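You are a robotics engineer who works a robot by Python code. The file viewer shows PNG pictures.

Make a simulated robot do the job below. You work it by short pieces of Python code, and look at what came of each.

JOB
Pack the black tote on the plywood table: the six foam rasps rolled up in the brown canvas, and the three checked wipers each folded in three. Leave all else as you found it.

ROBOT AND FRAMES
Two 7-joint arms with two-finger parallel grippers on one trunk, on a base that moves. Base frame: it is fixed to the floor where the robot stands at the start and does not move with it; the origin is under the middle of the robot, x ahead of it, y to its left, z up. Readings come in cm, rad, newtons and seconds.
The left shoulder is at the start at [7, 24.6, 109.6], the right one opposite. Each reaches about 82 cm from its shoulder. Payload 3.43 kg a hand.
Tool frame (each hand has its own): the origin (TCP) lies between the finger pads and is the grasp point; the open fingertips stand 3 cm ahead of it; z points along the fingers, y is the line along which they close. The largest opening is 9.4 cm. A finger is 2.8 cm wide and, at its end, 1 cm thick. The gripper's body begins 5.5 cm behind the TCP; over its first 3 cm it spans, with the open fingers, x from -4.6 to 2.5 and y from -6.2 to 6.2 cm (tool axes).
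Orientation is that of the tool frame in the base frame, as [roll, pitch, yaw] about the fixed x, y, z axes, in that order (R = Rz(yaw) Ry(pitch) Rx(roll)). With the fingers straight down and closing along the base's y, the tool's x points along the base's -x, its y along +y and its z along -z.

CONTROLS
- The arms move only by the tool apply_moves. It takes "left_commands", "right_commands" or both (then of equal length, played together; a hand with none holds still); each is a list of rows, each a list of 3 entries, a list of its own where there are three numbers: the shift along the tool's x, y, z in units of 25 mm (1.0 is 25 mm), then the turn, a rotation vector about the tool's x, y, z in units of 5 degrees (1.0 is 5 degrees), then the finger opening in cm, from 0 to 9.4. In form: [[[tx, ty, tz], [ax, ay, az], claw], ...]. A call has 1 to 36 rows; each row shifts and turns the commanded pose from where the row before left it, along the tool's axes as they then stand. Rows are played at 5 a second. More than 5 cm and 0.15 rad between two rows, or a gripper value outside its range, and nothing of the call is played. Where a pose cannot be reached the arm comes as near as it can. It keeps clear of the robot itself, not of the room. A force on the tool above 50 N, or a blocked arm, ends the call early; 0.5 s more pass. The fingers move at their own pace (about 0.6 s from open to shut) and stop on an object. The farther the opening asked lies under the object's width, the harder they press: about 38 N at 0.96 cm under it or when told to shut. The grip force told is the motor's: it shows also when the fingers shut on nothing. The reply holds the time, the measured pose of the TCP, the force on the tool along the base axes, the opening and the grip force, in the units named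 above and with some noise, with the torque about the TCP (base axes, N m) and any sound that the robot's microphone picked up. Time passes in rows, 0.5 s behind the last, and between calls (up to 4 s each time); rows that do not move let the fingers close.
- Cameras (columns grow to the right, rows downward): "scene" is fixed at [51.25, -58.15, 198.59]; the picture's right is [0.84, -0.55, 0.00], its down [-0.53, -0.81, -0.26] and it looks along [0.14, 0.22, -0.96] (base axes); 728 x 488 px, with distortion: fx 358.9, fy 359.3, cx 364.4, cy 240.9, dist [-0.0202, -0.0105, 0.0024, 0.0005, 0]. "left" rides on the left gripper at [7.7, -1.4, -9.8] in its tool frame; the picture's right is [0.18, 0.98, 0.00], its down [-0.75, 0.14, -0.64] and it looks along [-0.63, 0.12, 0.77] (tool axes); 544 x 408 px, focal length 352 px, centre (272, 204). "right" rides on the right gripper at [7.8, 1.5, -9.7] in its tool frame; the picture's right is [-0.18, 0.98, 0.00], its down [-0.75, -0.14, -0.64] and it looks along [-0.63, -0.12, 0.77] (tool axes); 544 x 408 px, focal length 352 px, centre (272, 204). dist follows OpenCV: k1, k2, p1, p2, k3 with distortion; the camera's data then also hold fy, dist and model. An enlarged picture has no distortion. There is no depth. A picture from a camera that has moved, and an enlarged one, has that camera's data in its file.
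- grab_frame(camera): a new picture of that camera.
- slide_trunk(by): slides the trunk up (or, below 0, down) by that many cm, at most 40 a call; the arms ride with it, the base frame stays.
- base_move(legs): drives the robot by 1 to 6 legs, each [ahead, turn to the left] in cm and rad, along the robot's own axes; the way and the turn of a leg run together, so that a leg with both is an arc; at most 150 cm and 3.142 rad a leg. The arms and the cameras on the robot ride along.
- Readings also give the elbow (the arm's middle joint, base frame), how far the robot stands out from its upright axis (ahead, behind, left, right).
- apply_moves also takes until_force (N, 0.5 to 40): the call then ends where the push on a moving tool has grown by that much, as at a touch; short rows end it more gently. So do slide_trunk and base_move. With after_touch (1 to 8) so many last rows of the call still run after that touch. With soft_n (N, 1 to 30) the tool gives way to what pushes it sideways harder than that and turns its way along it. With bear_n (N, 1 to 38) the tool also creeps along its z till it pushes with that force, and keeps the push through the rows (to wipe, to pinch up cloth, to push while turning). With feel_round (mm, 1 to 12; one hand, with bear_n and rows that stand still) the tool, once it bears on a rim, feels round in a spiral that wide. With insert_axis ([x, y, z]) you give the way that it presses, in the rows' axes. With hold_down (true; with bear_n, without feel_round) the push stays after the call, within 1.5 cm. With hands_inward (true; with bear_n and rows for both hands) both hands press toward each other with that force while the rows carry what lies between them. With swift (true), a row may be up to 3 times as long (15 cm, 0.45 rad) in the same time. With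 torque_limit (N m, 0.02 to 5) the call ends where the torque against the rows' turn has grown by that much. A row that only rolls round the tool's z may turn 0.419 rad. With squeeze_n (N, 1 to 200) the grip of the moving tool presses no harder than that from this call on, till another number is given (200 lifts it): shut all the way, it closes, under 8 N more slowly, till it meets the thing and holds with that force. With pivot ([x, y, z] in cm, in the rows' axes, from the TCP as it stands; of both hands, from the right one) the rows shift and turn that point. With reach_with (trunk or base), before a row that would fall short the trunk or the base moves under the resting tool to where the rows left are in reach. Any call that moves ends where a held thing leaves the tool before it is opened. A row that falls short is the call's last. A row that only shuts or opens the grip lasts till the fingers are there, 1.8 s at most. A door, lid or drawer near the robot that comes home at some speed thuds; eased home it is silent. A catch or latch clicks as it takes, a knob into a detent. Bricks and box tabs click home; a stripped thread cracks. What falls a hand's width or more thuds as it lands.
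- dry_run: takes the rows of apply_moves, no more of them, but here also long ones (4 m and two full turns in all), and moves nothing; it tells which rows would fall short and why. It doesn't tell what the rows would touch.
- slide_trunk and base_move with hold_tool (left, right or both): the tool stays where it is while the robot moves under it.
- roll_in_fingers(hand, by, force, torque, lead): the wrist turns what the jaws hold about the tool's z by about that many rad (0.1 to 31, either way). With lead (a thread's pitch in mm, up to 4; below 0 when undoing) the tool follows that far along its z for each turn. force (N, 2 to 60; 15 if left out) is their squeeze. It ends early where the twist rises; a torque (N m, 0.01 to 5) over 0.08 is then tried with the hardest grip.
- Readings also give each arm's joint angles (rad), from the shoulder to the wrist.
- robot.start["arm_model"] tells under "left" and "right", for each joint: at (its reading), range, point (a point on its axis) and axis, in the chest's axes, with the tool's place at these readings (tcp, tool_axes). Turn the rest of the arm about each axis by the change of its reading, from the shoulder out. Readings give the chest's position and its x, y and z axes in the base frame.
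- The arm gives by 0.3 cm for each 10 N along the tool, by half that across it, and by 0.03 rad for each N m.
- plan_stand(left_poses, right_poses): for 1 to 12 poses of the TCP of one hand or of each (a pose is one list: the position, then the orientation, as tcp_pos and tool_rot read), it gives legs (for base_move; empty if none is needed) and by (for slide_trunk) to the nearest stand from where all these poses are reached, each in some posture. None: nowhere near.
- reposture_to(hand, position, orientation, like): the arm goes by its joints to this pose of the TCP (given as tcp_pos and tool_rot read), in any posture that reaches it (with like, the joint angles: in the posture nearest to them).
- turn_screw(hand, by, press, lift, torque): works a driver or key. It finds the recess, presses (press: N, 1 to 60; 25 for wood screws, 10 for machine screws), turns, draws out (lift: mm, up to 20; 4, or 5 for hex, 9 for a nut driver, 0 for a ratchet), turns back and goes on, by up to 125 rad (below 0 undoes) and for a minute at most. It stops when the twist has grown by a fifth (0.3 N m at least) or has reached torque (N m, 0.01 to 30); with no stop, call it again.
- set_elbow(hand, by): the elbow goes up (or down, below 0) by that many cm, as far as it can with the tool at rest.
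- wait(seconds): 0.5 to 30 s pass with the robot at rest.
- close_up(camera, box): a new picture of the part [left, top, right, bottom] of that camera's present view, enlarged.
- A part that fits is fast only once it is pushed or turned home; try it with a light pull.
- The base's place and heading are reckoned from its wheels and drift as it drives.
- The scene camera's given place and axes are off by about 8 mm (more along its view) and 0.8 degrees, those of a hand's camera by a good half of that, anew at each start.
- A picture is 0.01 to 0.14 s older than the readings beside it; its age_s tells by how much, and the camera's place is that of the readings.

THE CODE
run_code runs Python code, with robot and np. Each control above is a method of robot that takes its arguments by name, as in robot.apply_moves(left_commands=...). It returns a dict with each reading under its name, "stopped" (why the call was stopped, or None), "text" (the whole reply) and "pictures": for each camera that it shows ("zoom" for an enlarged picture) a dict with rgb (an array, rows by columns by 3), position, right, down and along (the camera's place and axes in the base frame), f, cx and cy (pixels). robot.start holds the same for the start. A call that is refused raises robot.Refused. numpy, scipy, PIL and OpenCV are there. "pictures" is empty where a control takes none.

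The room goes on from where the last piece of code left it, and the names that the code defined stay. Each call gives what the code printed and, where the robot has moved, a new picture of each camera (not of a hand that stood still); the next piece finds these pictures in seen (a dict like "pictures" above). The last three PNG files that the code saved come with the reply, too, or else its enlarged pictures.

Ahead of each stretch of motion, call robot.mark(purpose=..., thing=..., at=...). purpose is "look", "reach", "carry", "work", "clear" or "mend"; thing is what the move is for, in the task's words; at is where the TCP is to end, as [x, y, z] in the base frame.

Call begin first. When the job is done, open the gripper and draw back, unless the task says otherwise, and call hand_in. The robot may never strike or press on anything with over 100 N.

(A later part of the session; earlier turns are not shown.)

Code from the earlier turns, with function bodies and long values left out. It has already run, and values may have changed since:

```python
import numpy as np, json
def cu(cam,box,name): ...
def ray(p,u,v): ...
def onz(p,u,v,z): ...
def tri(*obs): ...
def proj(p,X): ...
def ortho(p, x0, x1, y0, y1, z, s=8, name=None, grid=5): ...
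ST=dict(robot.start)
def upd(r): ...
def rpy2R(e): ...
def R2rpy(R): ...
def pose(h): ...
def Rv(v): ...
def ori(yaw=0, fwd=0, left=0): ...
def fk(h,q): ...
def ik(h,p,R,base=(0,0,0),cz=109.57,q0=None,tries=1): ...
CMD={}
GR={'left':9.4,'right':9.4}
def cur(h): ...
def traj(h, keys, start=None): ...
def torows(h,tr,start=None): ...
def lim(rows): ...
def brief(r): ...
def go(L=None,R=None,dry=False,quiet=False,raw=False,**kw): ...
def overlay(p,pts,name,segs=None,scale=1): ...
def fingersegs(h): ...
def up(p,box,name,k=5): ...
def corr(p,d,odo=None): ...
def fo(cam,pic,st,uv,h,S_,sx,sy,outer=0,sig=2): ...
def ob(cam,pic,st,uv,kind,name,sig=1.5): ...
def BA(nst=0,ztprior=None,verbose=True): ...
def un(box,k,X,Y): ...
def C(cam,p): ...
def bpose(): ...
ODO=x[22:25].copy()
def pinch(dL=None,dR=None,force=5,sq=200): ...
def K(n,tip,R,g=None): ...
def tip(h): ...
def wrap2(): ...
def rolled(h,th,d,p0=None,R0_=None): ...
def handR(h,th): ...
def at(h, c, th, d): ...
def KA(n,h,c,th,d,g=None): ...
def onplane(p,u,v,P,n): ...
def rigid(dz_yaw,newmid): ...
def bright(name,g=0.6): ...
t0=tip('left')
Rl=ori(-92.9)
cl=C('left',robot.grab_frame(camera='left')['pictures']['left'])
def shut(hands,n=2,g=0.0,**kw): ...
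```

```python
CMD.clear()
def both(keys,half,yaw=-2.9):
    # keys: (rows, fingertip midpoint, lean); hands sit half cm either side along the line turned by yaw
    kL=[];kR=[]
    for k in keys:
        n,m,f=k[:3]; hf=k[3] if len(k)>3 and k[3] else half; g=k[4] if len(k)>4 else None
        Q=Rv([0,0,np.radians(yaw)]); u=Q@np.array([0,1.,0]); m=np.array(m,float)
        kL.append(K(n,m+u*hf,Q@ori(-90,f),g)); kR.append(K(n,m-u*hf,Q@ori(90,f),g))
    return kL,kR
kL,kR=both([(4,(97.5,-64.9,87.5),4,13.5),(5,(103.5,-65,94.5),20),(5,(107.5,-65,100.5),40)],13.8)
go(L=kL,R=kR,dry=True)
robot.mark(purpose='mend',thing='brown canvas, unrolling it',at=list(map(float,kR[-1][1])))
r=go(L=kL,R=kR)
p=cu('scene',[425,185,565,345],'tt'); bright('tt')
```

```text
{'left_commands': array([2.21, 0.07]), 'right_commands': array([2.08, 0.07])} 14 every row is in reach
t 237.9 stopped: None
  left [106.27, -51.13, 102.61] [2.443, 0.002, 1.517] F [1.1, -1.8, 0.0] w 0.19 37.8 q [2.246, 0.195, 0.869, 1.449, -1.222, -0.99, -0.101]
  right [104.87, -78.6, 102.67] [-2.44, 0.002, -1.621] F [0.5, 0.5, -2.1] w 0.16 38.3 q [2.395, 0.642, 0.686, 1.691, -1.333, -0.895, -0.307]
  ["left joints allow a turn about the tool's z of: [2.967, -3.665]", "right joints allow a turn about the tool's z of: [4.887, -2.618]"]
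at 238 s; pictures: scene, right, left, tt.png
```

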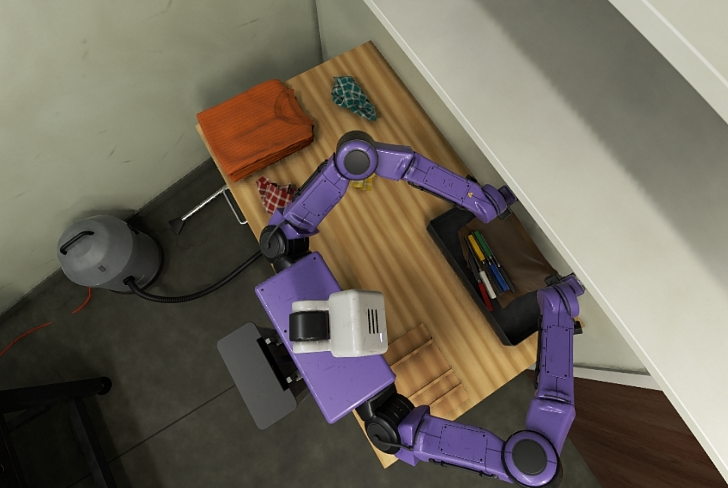

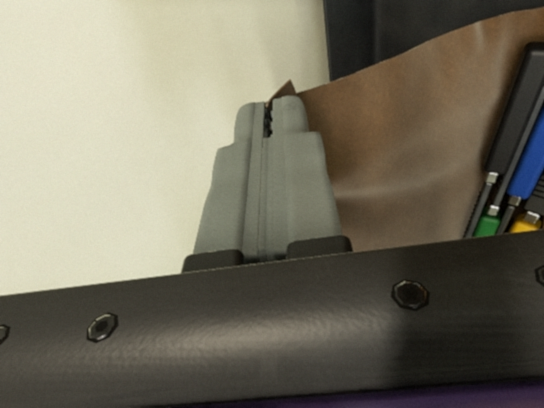

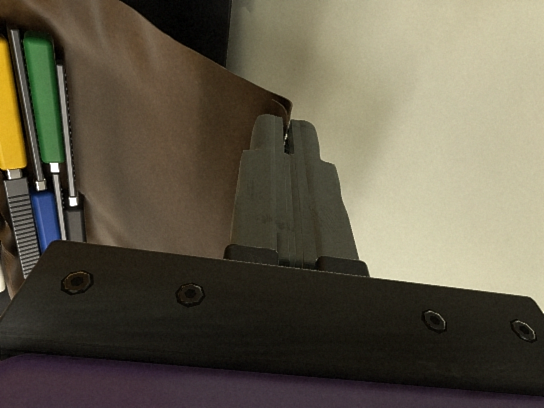

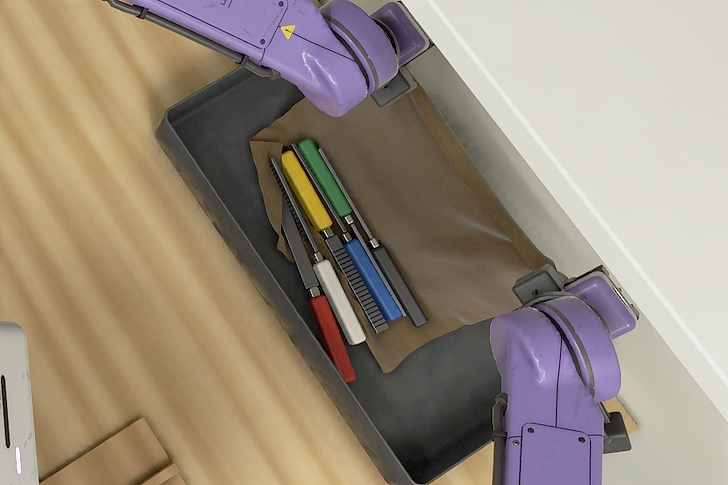

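```python
kL,kR=both([(6,(108.5,-65,107),56),(6,(106,-65,113),68),(4,(102,-65,117),74)],13.8)
go(L=kL,R=kR,dry=True)
r=go(L=kL,R=kR)
p=cu('scene',[425,185,565,345],'tt'); bright('tt')
```

```text
{'left_commands': array([1.7 , 0.05]), 'right_commands': array([1.7 , 0.05])} 16 every row is in reach
t 242.0 stopped: None
  left [99.77, -51.0, 117.61] [1.85, 0.0, 1.513] F [2.3, -3.1, 0.9] w 0.19 38.3 q [2.672, 0.269, 0.824, 1.911, -1.838, -1.044, 0.607]
  right [98.4, -78.5, 117.74] [-1.848, -0.002, -1.618] F [0.5, 1.3, -0.9] w 0.14 37.8 q [2.681, 0.965, 0.766, 2.138, -2.026, -1.068, 0.216]
  ["left joints allow a turn about the tool's z of: [3.665, -2.443]", "right joints allow a turn about the tool's z of: [2.967, -3.316]"]
at 242 s; pictures: scene, right, left, tt.png
```

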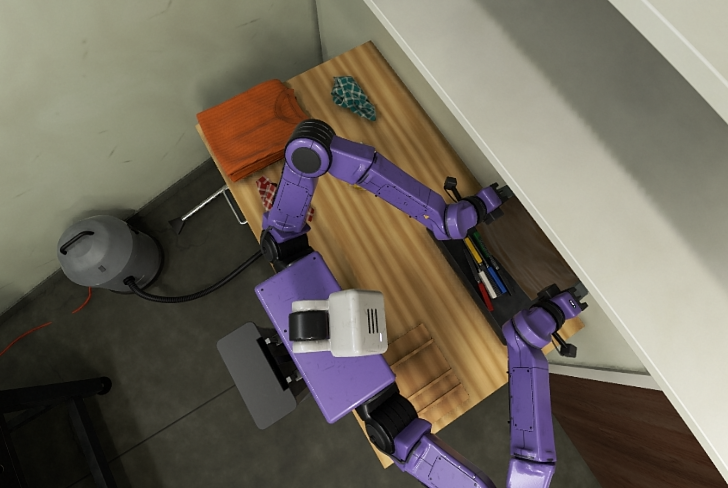

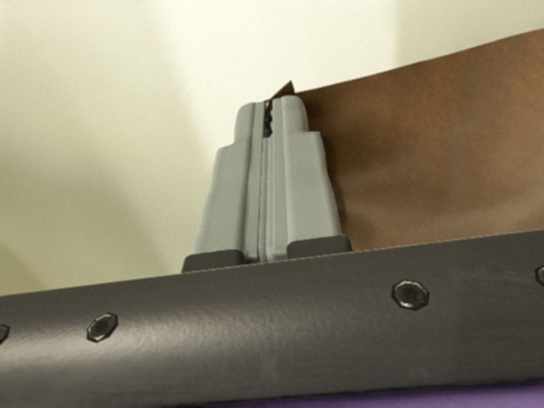

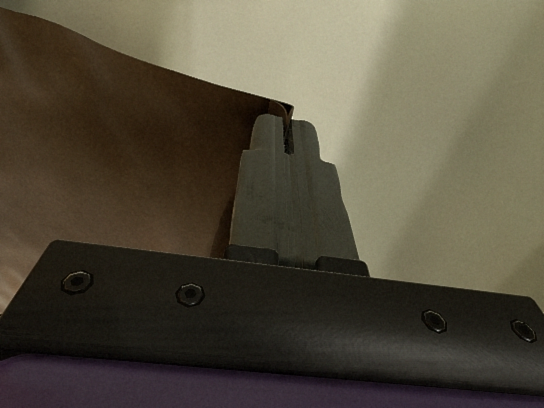

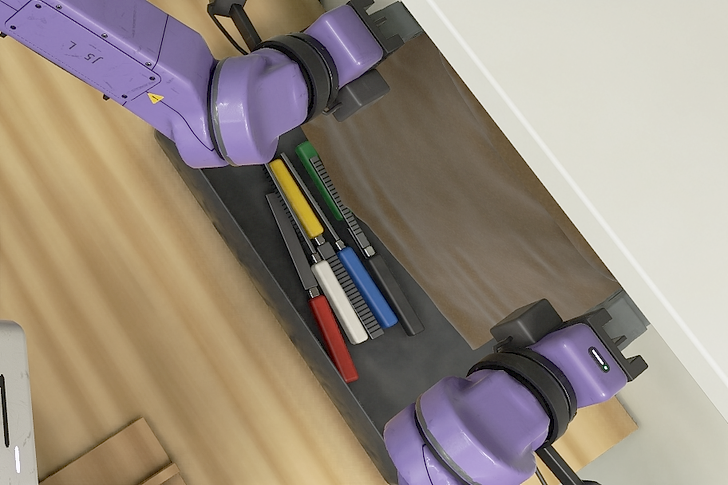

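```python
robot.mark(purpose='mend',thing='brown canvas, laying it flat',at=[52,-56,83.8])
kL,kR=both([(3,(100,-64.5,120.3),76)],13.8)
r=go(L=kL,R=kR,quiet=True)
r=upd(robot.base_move(legs=[[-21,0]])); CMD.clear(); brief(r); print(ST['robot x, y, heading'])
kL,kR=both([(7,(83,-50,117),58),(6,(86.5,-42,112.5),42),(5,(83,-42,106),32),(6,(72,-42,96),16),(6,(60,-42,86.5),0),(5,(52.5,-42,81.0),-8)],13.8)
go(L=kL,R=kR,dry=True)
p=cu('scene',[300,175,590,365],'tt'); bright('tt',.8)
```

```text
t 245.6 stopped: None
  left [76.99, -49.85, 120.65] [1.817, 0.002, 1.52] F [2.1, -3.4, 1.5] w 0.19 38.0 q [2.712, 0.344, 0.894, 1.953, -1.787, -1.127, 0.565]
  right [75.65, -77.38, 120.69] [-1.817, -0.004, -1.618] F [0.6, 1.3, -0.7] w 0.14 37.9 q [2.674, 1.026, 0.888, 2.173, -1.948, -1.169, 0.166]
[19.89, -53.84, -0.019]
{'left_commands': array([2.58, 0.05]), 'right_commands': array([2.58, 0.05])} 35 every row is in reach
at 246 s; pictures: scene, right, left, tt.png
```

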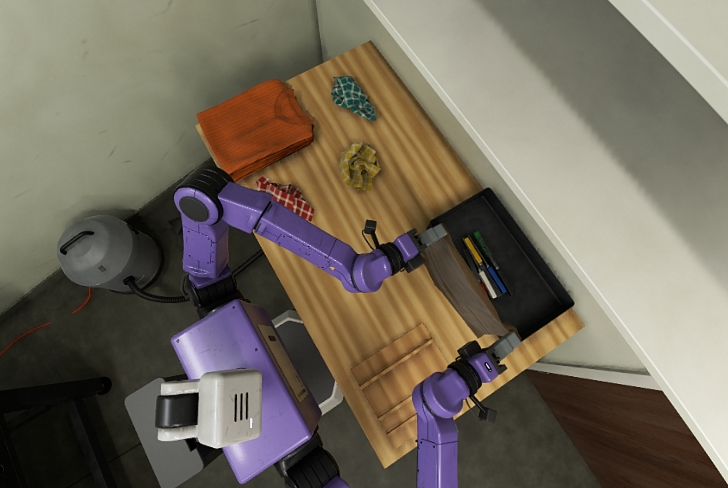

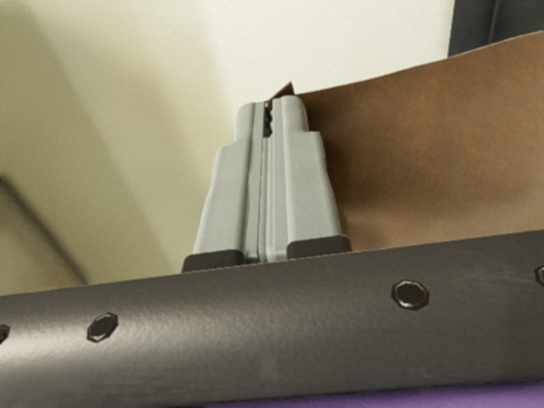

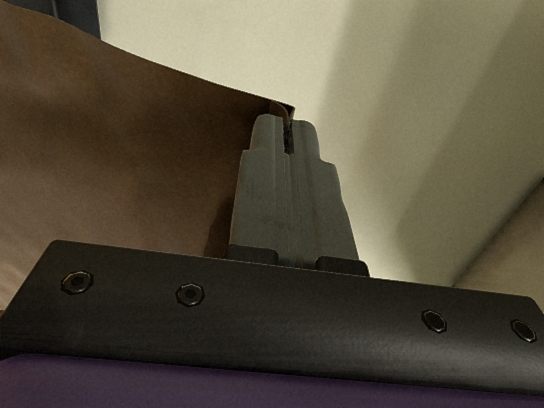

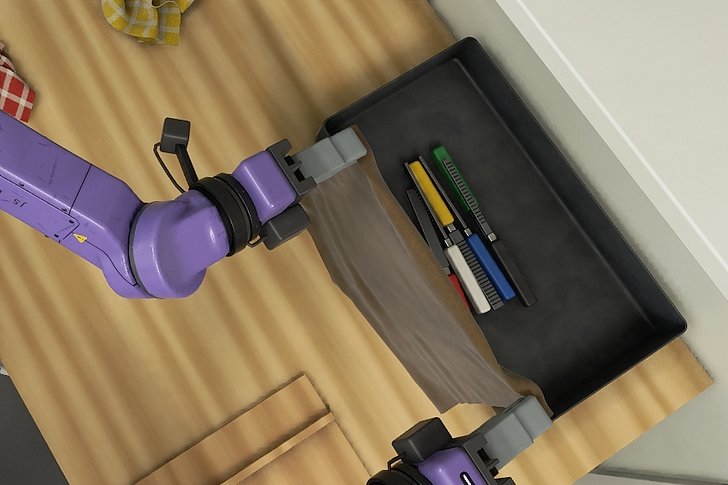

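```python
kL,kR=both([(7,(84,-49,117),58),(4,(87,-42.3,113.8),46),(4,(83,-42,109.5),36),(4,(76.5,-42,103.5),26),(5,(68,-42,95.5),12),(5,(59.5,-42,86.5),0),(5,(52.5,-42,80.9),-6)],13.8)
go(L=kL,R=kR,dry=True)
r=go(L=kL,R=kR)
p=cu('scene',[290,190,460,350],'cv')
```

```text
{'left_commands': array([2.63, 0.05]), 'right_commands': array([2.62, 0.05])} 34 every row is in reach
t 255.4 stopped: None
  left [53.26, -28.26, 83.93] [-3.042, 0.002, 1.52] F [0.0, -0.3, 0.8] w 0.19 38.2 q [2.501, 1.056, 0.332, 2.393, -1.096, -1.267, -0.232]
  right [51.87, -55.79, 84.02] [3.04, -0.002, -1.621] F [1.0, 0.1, -0.1] w 0.14 37.3 q [2.061, 0.255, 0.969, 2.112, -0.916, -1.11, 0.321]
  ["left joints allow a turn about the tool's z of: [2.793, -5.061]", "right joints allow a turn about the tool's z of: [3.142, -3.665]"]
at 255 s; pictures: scene, right, left, cv.png
```

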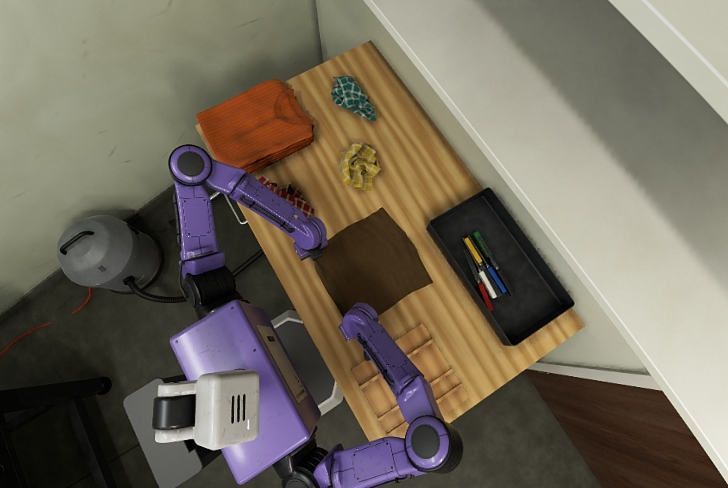

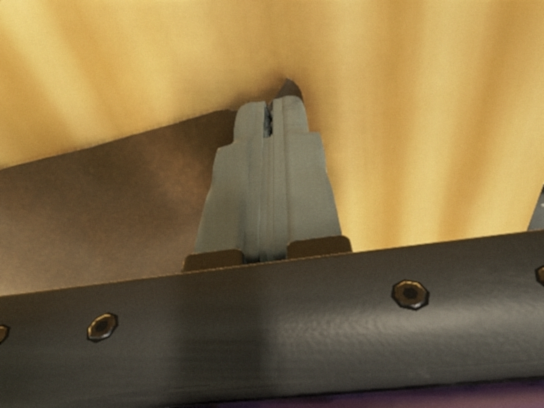

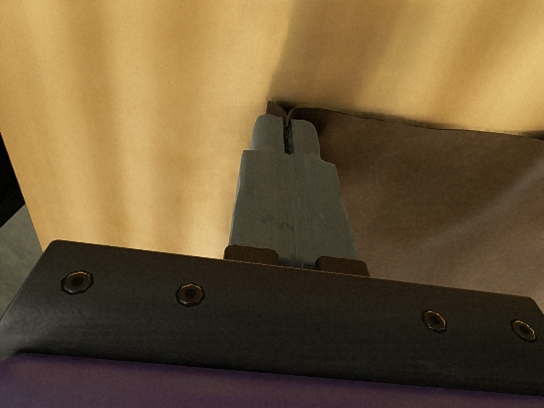

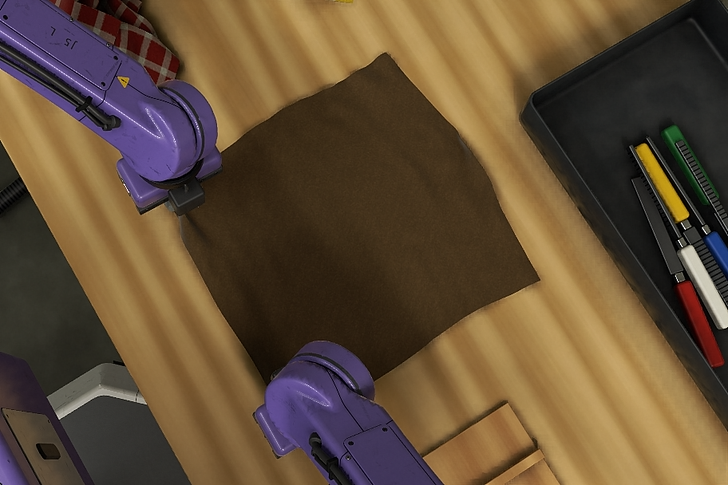

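```python
p=cu('scene',[452,225,522,315],'bars'); bright('bars',.7)
ortho(C('scene',p),88,108,-80,-50,81.8,s=36,name='a',grid=1); bright('a',.7)
p=cu('scene',[300,195,450,335],'cv'); ortho(C('scene',p),46,88,-62,-22,80.1,s=20,name='b',grid=2)
```

```text
at 255 s; pictures: a.png, cv.png, b.png
```

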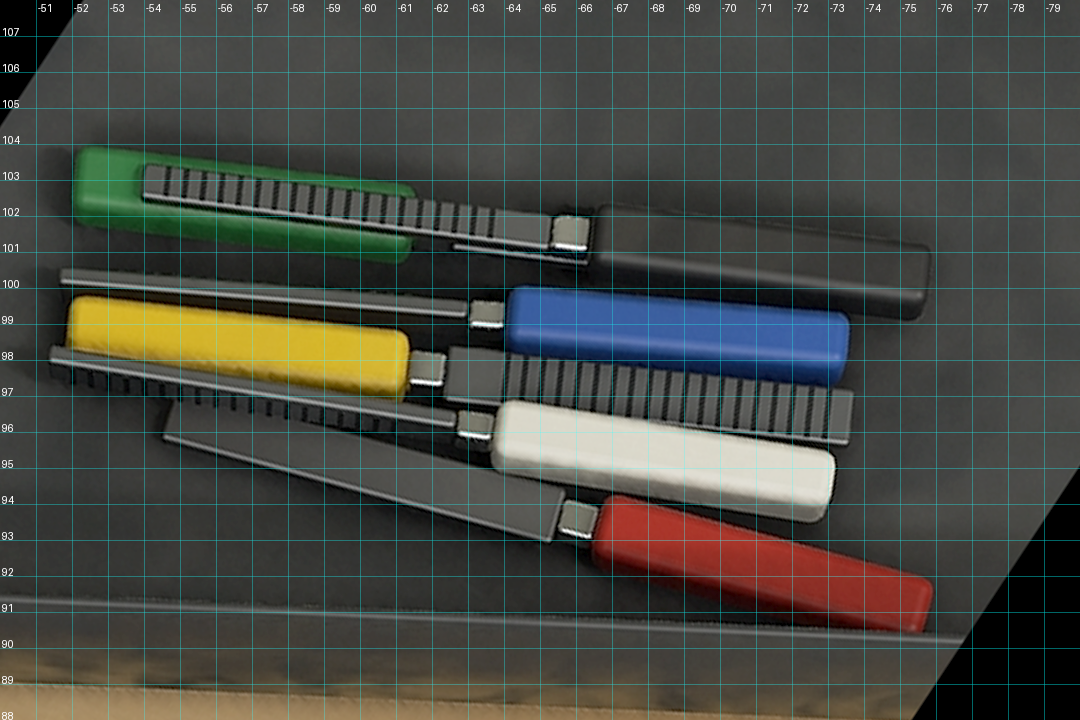

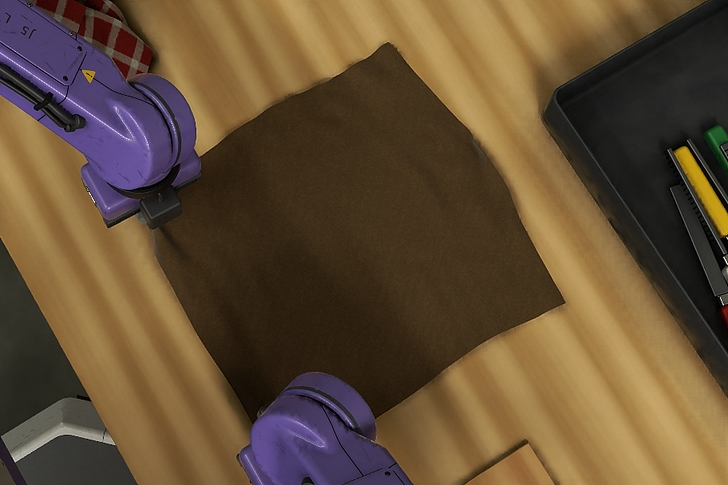

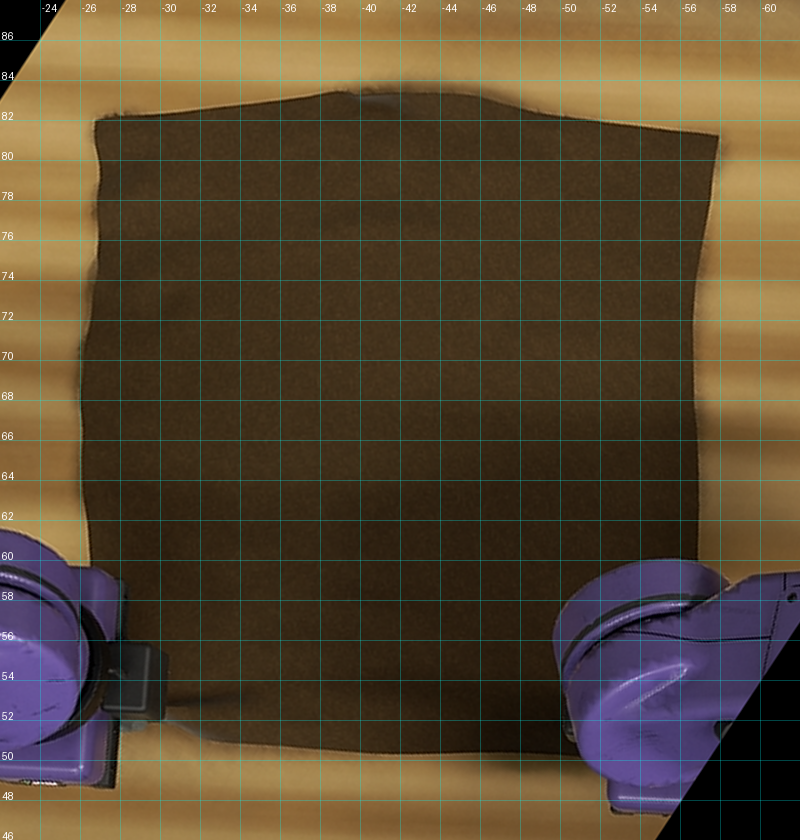

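```python
robot.mark(purpose='reach',thing='black foam rasp',at=[100,-77,96])
tl,tr=tip('left'),tip('right')
kL=[(2,None,None,2.4),K(3,tl+(0.3,0,4),ori(-92.9,-5)),(8,(53.5,-15,97),ori(-92.9),None)]
kR=[(2,None,None,2.4),K(3,tr+(0.3,0,4),ori(87.1,-5)),(10,(80.4,-76.6,95.5),ori(84),2.6)]
go(L=kL,R=kR,dry=True)
r=go(L=kL,R=kR,squeeze_n=200,quiet=True)
p=cu('scene',[300,195,450,335],'cv'); ortho(C('scene',p),46,88,-62,-22,80.1,s=20,name='b',grid=2)
r=upd(robot.base_move(legs=[[19.6,0]])); CMD.clear(); brief(r); print(ST['robot x, y, heading'])
A5=robot.grab_frame(camera='right')['pictures']['right']
ortho(C('right',A5),88,108,-80,-50,81.8,s=36,name='a',grid=1)
```

```text
{'left_commands': array([2.65, 0.01]), 'right_commands': array([5.05, 0.01])} 15 every row is in reach
Traceback (most recent call last):
  File "code101", line 6, in <module>
    r=go(L=kL,R=kR,squeeze_n=200,quiet=True)
  File "code10", line 46, in go
    r=upd(robot.apply_moves(**a,**kw)); PIC.update(r['pictures'])
          ~~~~~~~~~~~~~~~~~^^^^^^^^^^
Refused: row 11 steps farther than a row can; nothing moved
at 255 s; pictures: scene
```

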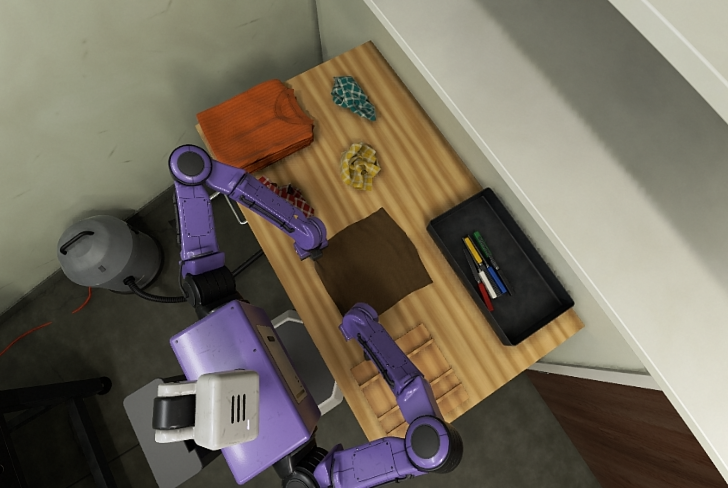

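```python
kR=[(2,None,None,2.4),K(3,tr+(0.3,0,4),ori(87.1,-5)),(12,(80.4,-76.6,95.5),ori(84),2.6)]
r=go(L=kL,R=kR,squeeze_n=200,quiet=True)
p=cu('scene',[300,195,450,335],'cv'); ortho(C('scene',p),46,88,-62,-22,80.1,s=20,name='b',grid=2)
r=upd(robot.base_move(legs=[[19.6,0]])); CMD.clear(); brief(r); print(ST['robot x, y, heading'])
A5=robot.grab_frame(camera='right')['pictures']['right']
ortho(C('right',A5),88,108,-80,-50,81.8,s=36,name='a',grid=1)
```

```text
t 261.6 stopped: None
  left [72.97, -15.49, 97.02] [3.14, 0.0, 1.52] F [0.0, -0.8, 0.8] w 2.39 0.1 q [2.508, 1.878, 0.953, 2.346, -0.527, -2.545, -0.019]
  right [99.83, -77.14, 95.57] [-3.14, -0.002, -1.677] F [0.4, -0.3, -0.5] w 2.65 0.0 q [2.021, 0.527, 0.97, 1.248, -0.59, -1.646, -0.44]
[39.27, -53.62, -0.025]
at 262 s; pictures: scene, right, left, cv.png, b.png, a.png
```

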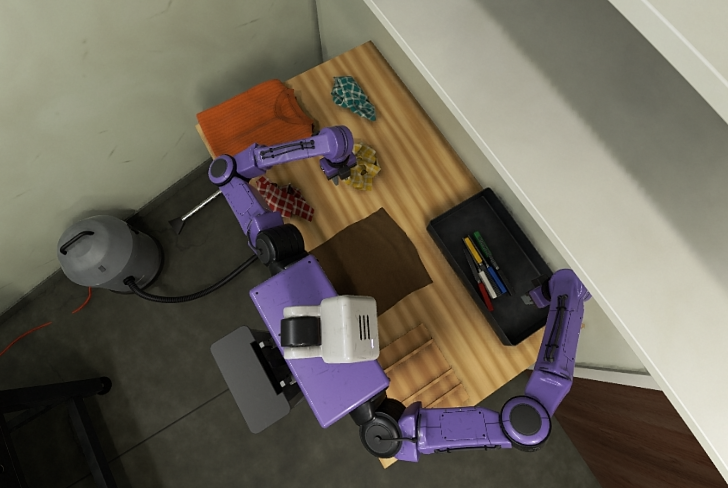

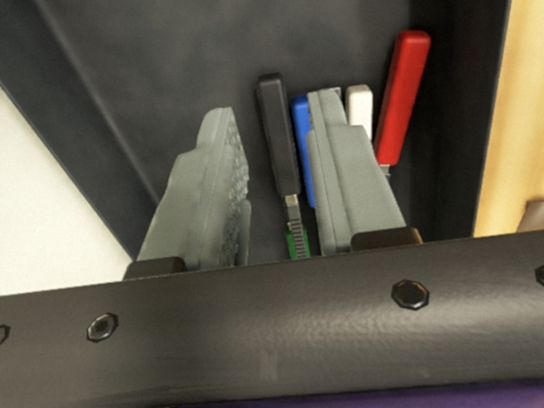

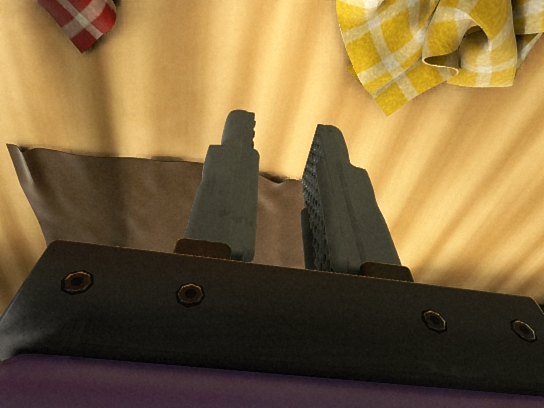

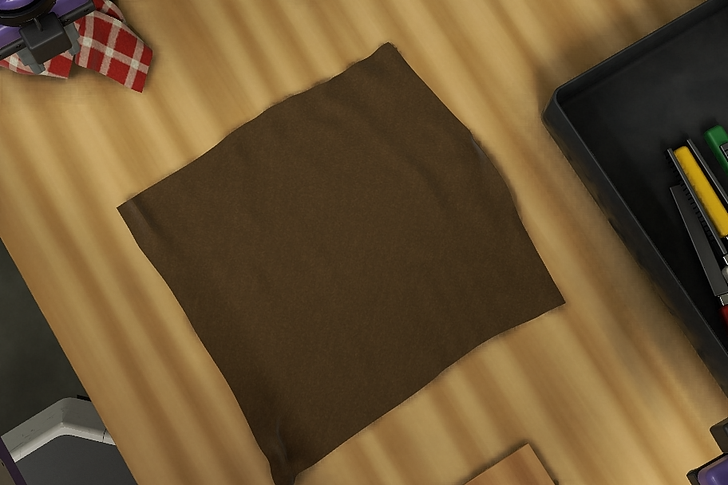

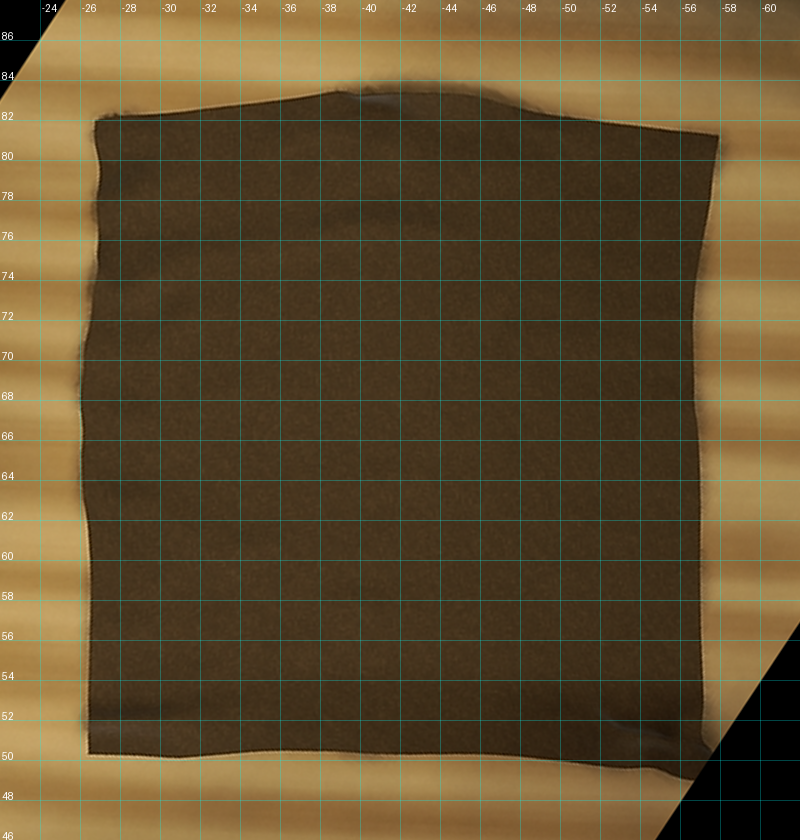

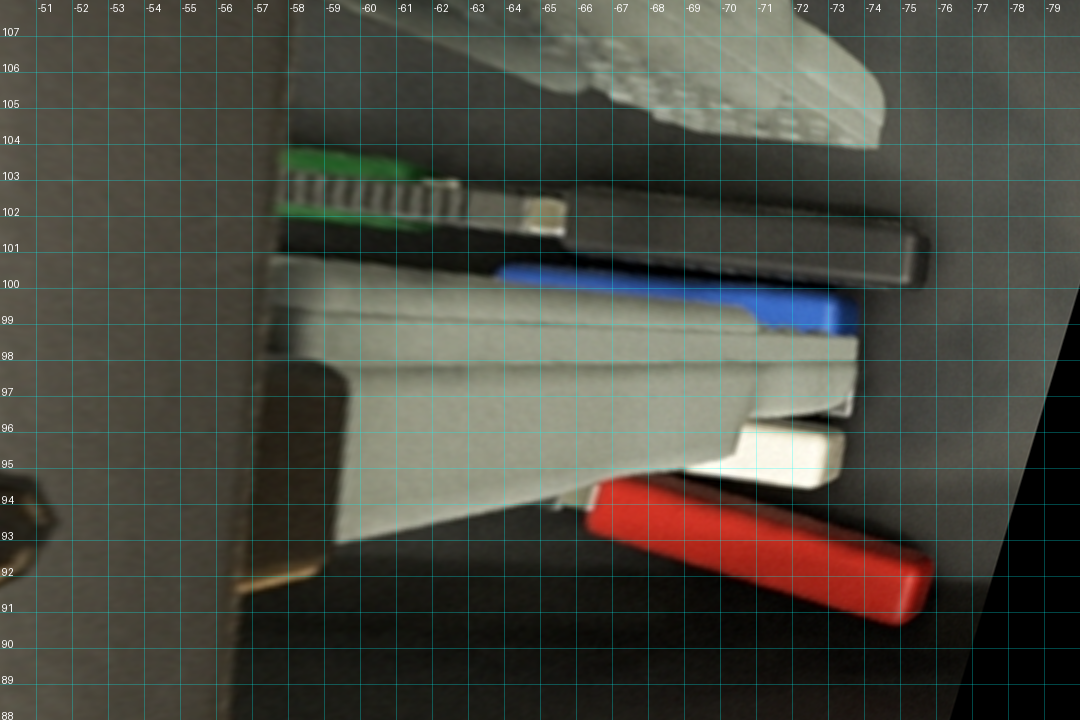

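```python
ODO[0]-=0.78
Rb=ori(90-6.8)
robot.mark(purpose='reach',thing='black foam rasp',at=[100.85,-75.4,84.6])
r=go(R=[K(4,(100.85,-75.7,85.5),Rb,2.5),K(4,(100.85,-75.45,81.7),Rb)])
print(tip('right'))
overlay(C('right',robot.grab_frame(camera='right')['pictures']['right']),[],'a',fingersegs('right'),2)
```

```text
t 263.7 stopped: None
  left [72.85, -15.48, 97.07] [3.138, 0.0, 1.52] F [0.0, -0.7, 0.7] w 2.39 0.0 q [2.508, 1.88, 0.951, 2.346, -0.529, -2.543, -0.019]
  right [100.73, -75.4, 84.79] [-3.138, -0.002, -1.684] F [-0.1, -0.1, 0.3] w 2.65 0.1 q [1.815, 0.447, 0.946, 1.169, -0.738, -1.422, -0.503]
  ["right joints allow a turn about the tool's z of: [4.189, -2.618]"]
[100.74 -75.41  81.79]
at 264 s; pictures: scene, right, a.png
```

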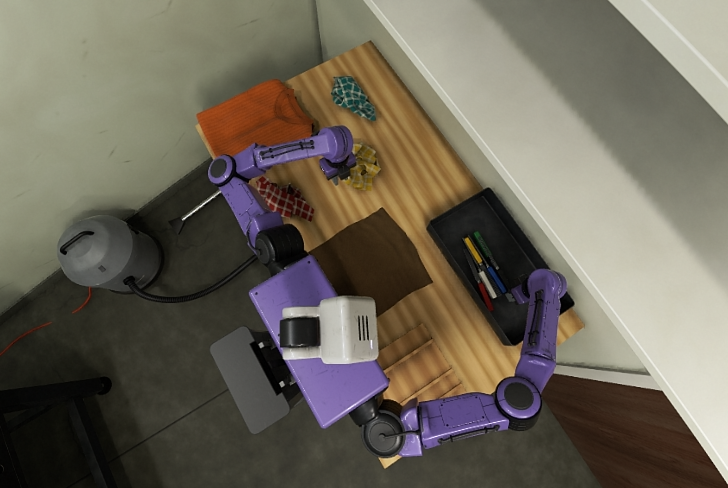

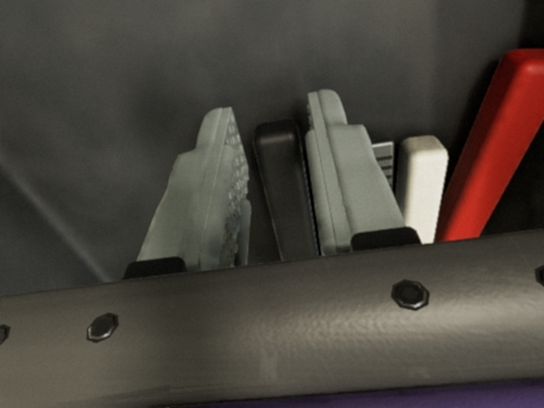

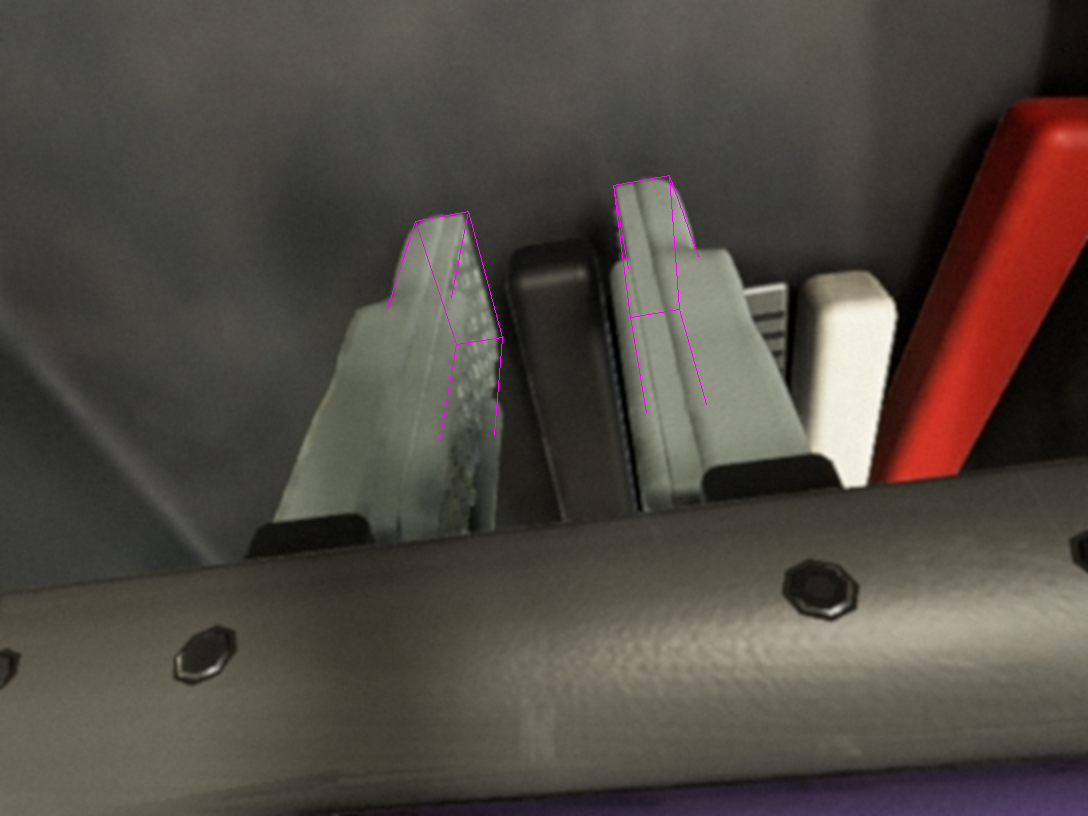

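```python
A6=robot.grab_frame(camera='right')['pictures']['right']
up(A5,(240,20,440,220),'a',5); up(A6,(230,30,544,250),'b',3)
print(tri((C('right',A5),271,82),(C('right',A6),275,132)))
print(tri((C('right',A5),360,92),(C('right',A6),424,149)))
print(tri((C('right',A5),415,37),(C('right',A6),535,65)))
```

```text
(array([100.94, -74.7 ,  80.34]), [0.07, 0.07])
(array([ 95.11, -72.49,  81.04]), [0.02, 0.02])
(array([ 91.45, -75.18,  81.45]), [0.05, 0.05])
at 264 s; pictures: a.png, b.png
```

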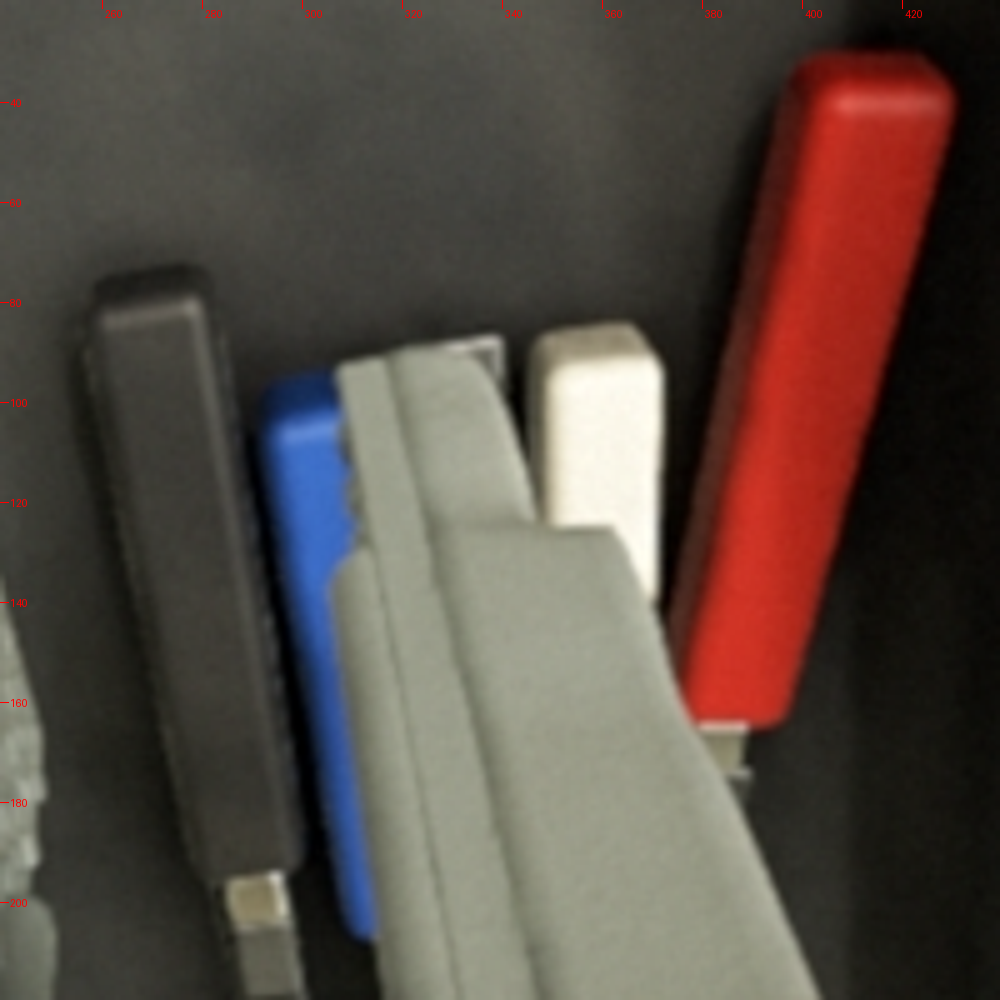

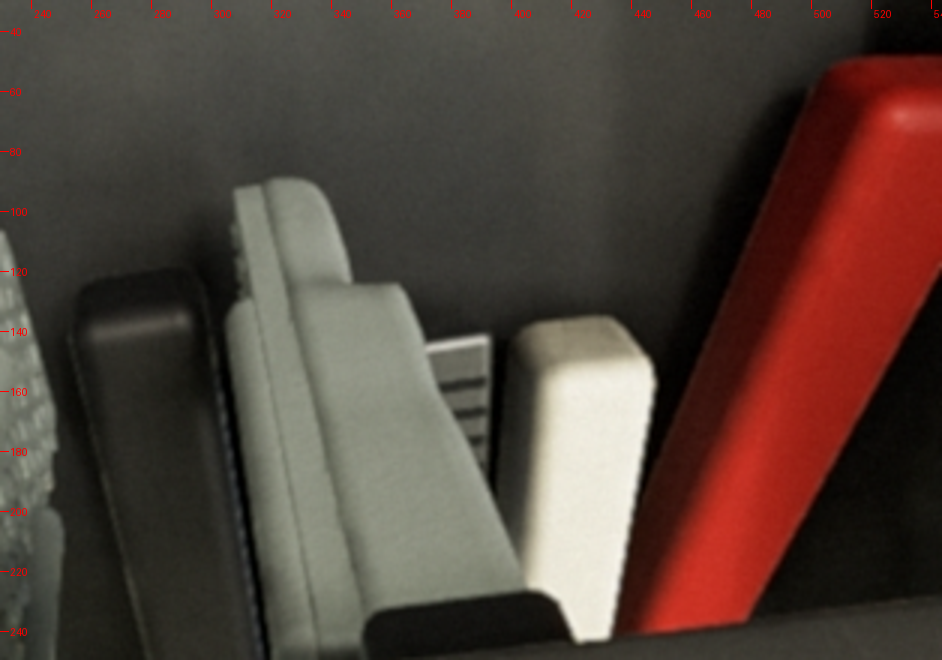

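```python
r=go(R=[K(2,(100.9,-75.4,81.05),Rb)],quiet=True); print(ST['right_ft_force'],tip('right'))
r=shut(['right'],squeeze_n=30)
if 1.2<ST['right_gripper_width']<2.0:
    Rp=ori(90-1.3)
    k=[K(4,(100.8,-75.4,88),Rb),K(3,(98,-73.5,92),ori(84)),K(6,(84,-61,92),ori(87)),K(5,(74,-53,87),Rp),K(3,(73.15,-52.25,81.6),Rp)]
    go(R=k,dry=True)
```

```text
[0.2, 0.3, 0.3] [100.83 -75.34  81.16]
[('right', 1.72, 26.7, [-0.1, 0.2, 0.1])] None
{'right_commands': array([3.65, 0.01])} 21 every row is in reach
at 265 s; pictures: scene, right
```

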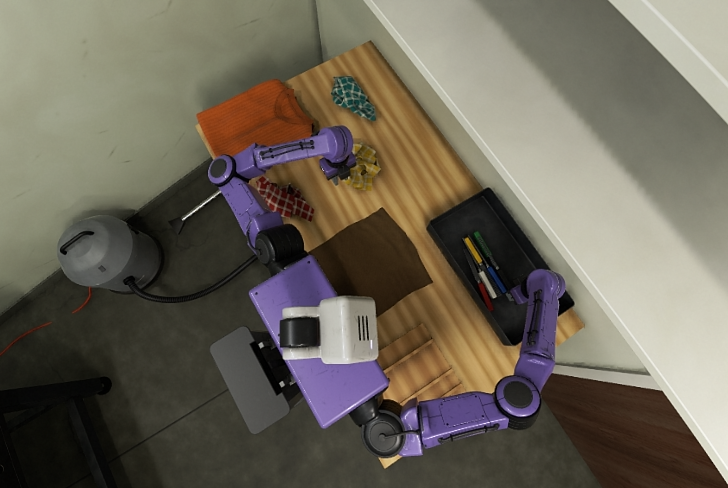

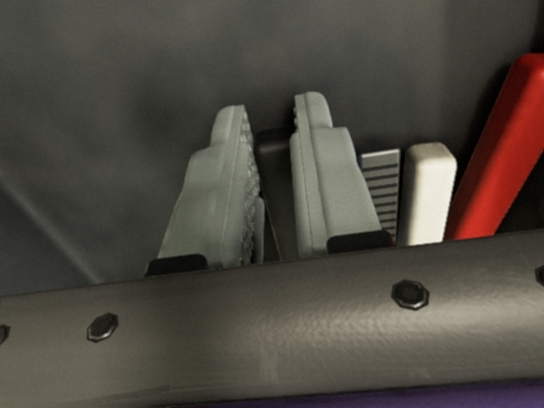

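```python
print(k)
print(CMD,GR)
p=robot.grab_frame(camera='scene')['pictures']['scene']
from PIL import Image
Image.fromarray(p['rgb']).resize((1456,976)).save('s.png')
p2=robot.grab_frame(camera='right')['pictures']['right']
Image.fromarray(p2['rgb']).resize((1088,816)).save('r.png')
```

```text
[(4, array([100.8, -75.4,  91. ]), array([[-0.12, -0.99,  0.  ],
       [-0.99,  0.12,  0.  ],
       [ 0.  ,  0.  , -1.  ]]), None), (3, array([ 98. , -73.5,  95. ]), array([[-0.1 , -0.99,  0.  ],
       [-0.99,  0.1 ,  0.  ],
       [ 0.  ,  0.  , -1.  ]]), None), (6, array([ 84., -61.,  95.]), array([[-0.05, -1.  ,  0.  ],
       [-1.  ,  0.05,  0.  ],
       [ 0.  ,  0.  , -1.  ]]), None), (5, array([ 74., -53.,  90.]), array([[-0.02, -1.  ,  0.  ],
       [-1.  ,  0.02,  0.  ],
       [ 0.  ,  0.  , -1.  ]]), None), (3, array([ 73.15, -52.25,  84.6 ]), array([[-0.02, -1.  ,  0.  ],
       [-1.  ,  0.02,  0.  ],
       [ 0.  ,  0.  , -1.  ]]), None)]
{'right': (array([100.9 , -75.4 ,  84.05]), array([[-0.12, -0.99,  0.  ],
       [-0.99,  0.12,  0.  ],
       [-0.  ,  0.  , -1.  ]]))} {'left': 2.4, 'right': 0.0}
at 265 s; pictures: s.png, r.png
```

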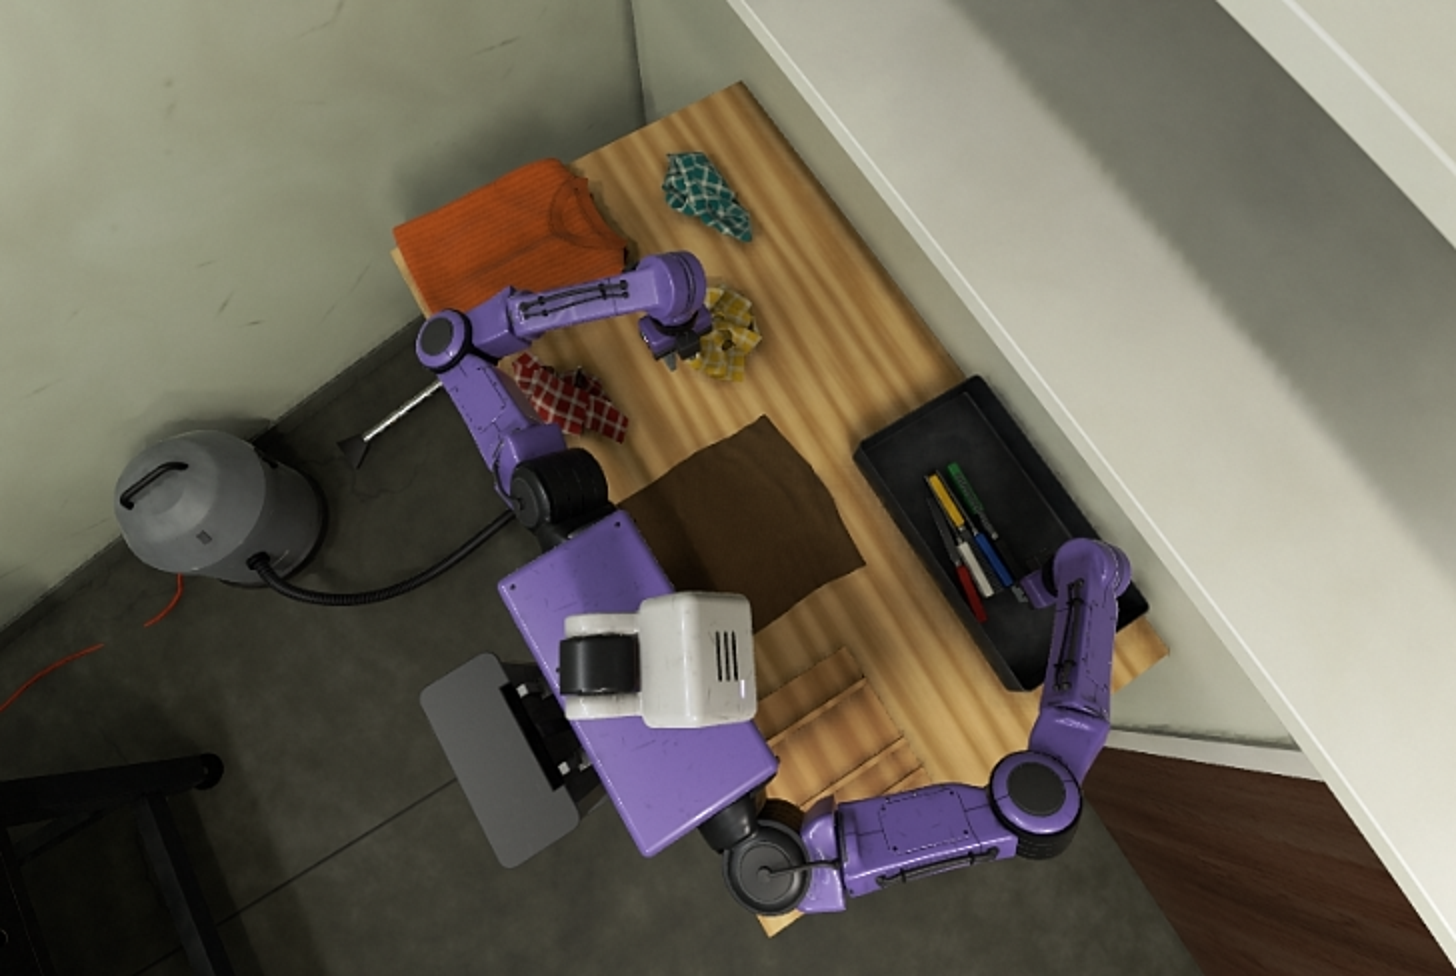

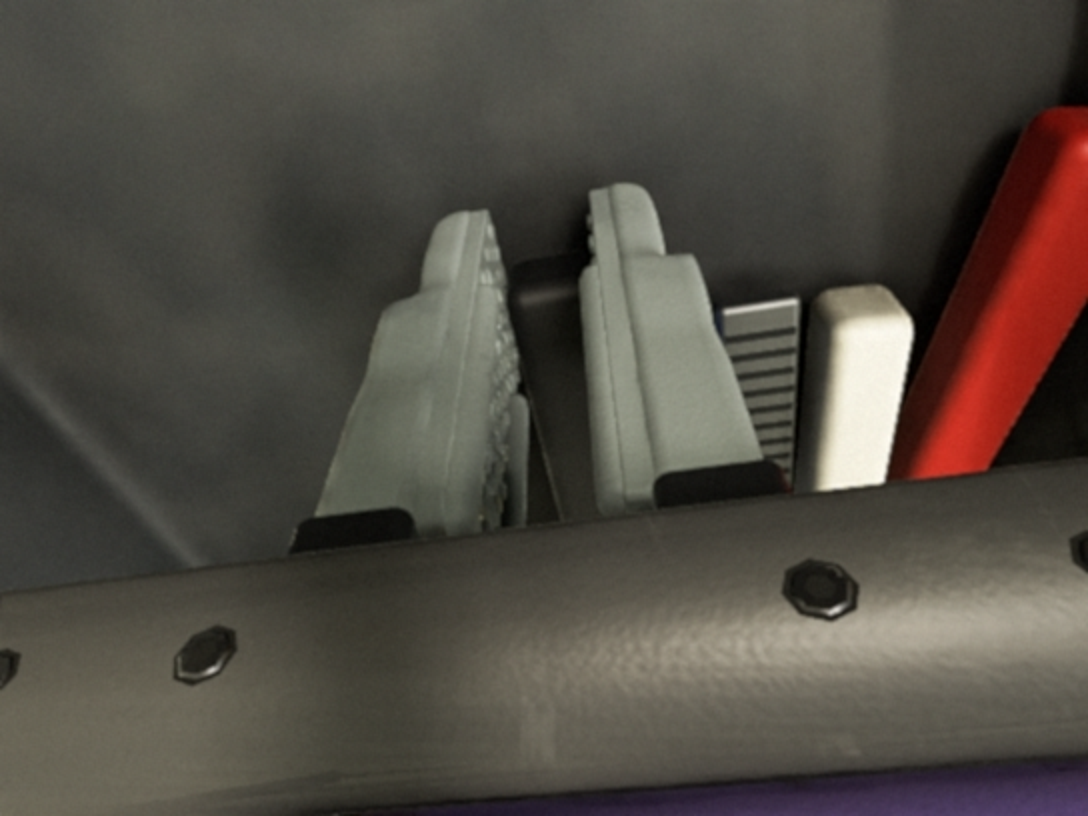

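```python
robot.mark(purpose='carry',thing='black foam rasp',at=[73.15,-52.25,83.6])
r=go(R=k)
cu('scene',[300,180,480,330],'a')
```

```text
t 270.2 stopped: None
  left [72.84, -15.47, 97.07] [3.138, 0.0, 1.52] F [0.3, -0.4, 0.7] w 2.39 0.0 q [2.508, 1.88, 0.951, 2.347, -0.531, -2.543, -0.021]
  right [73.02, -52.2, 84.59] [-3.138, -0.002, -1.593] F [0.4, 0.8, -0.7] w 1.72 26.1 q [2.117, 0.086, 0.981, 2.021, -0.932, -1.058, 0.354]
  ["right joints allow a turn about the tool's z of: [2.094, -3.665]"]
at 270 s; pictures: scene, right, a.png
```

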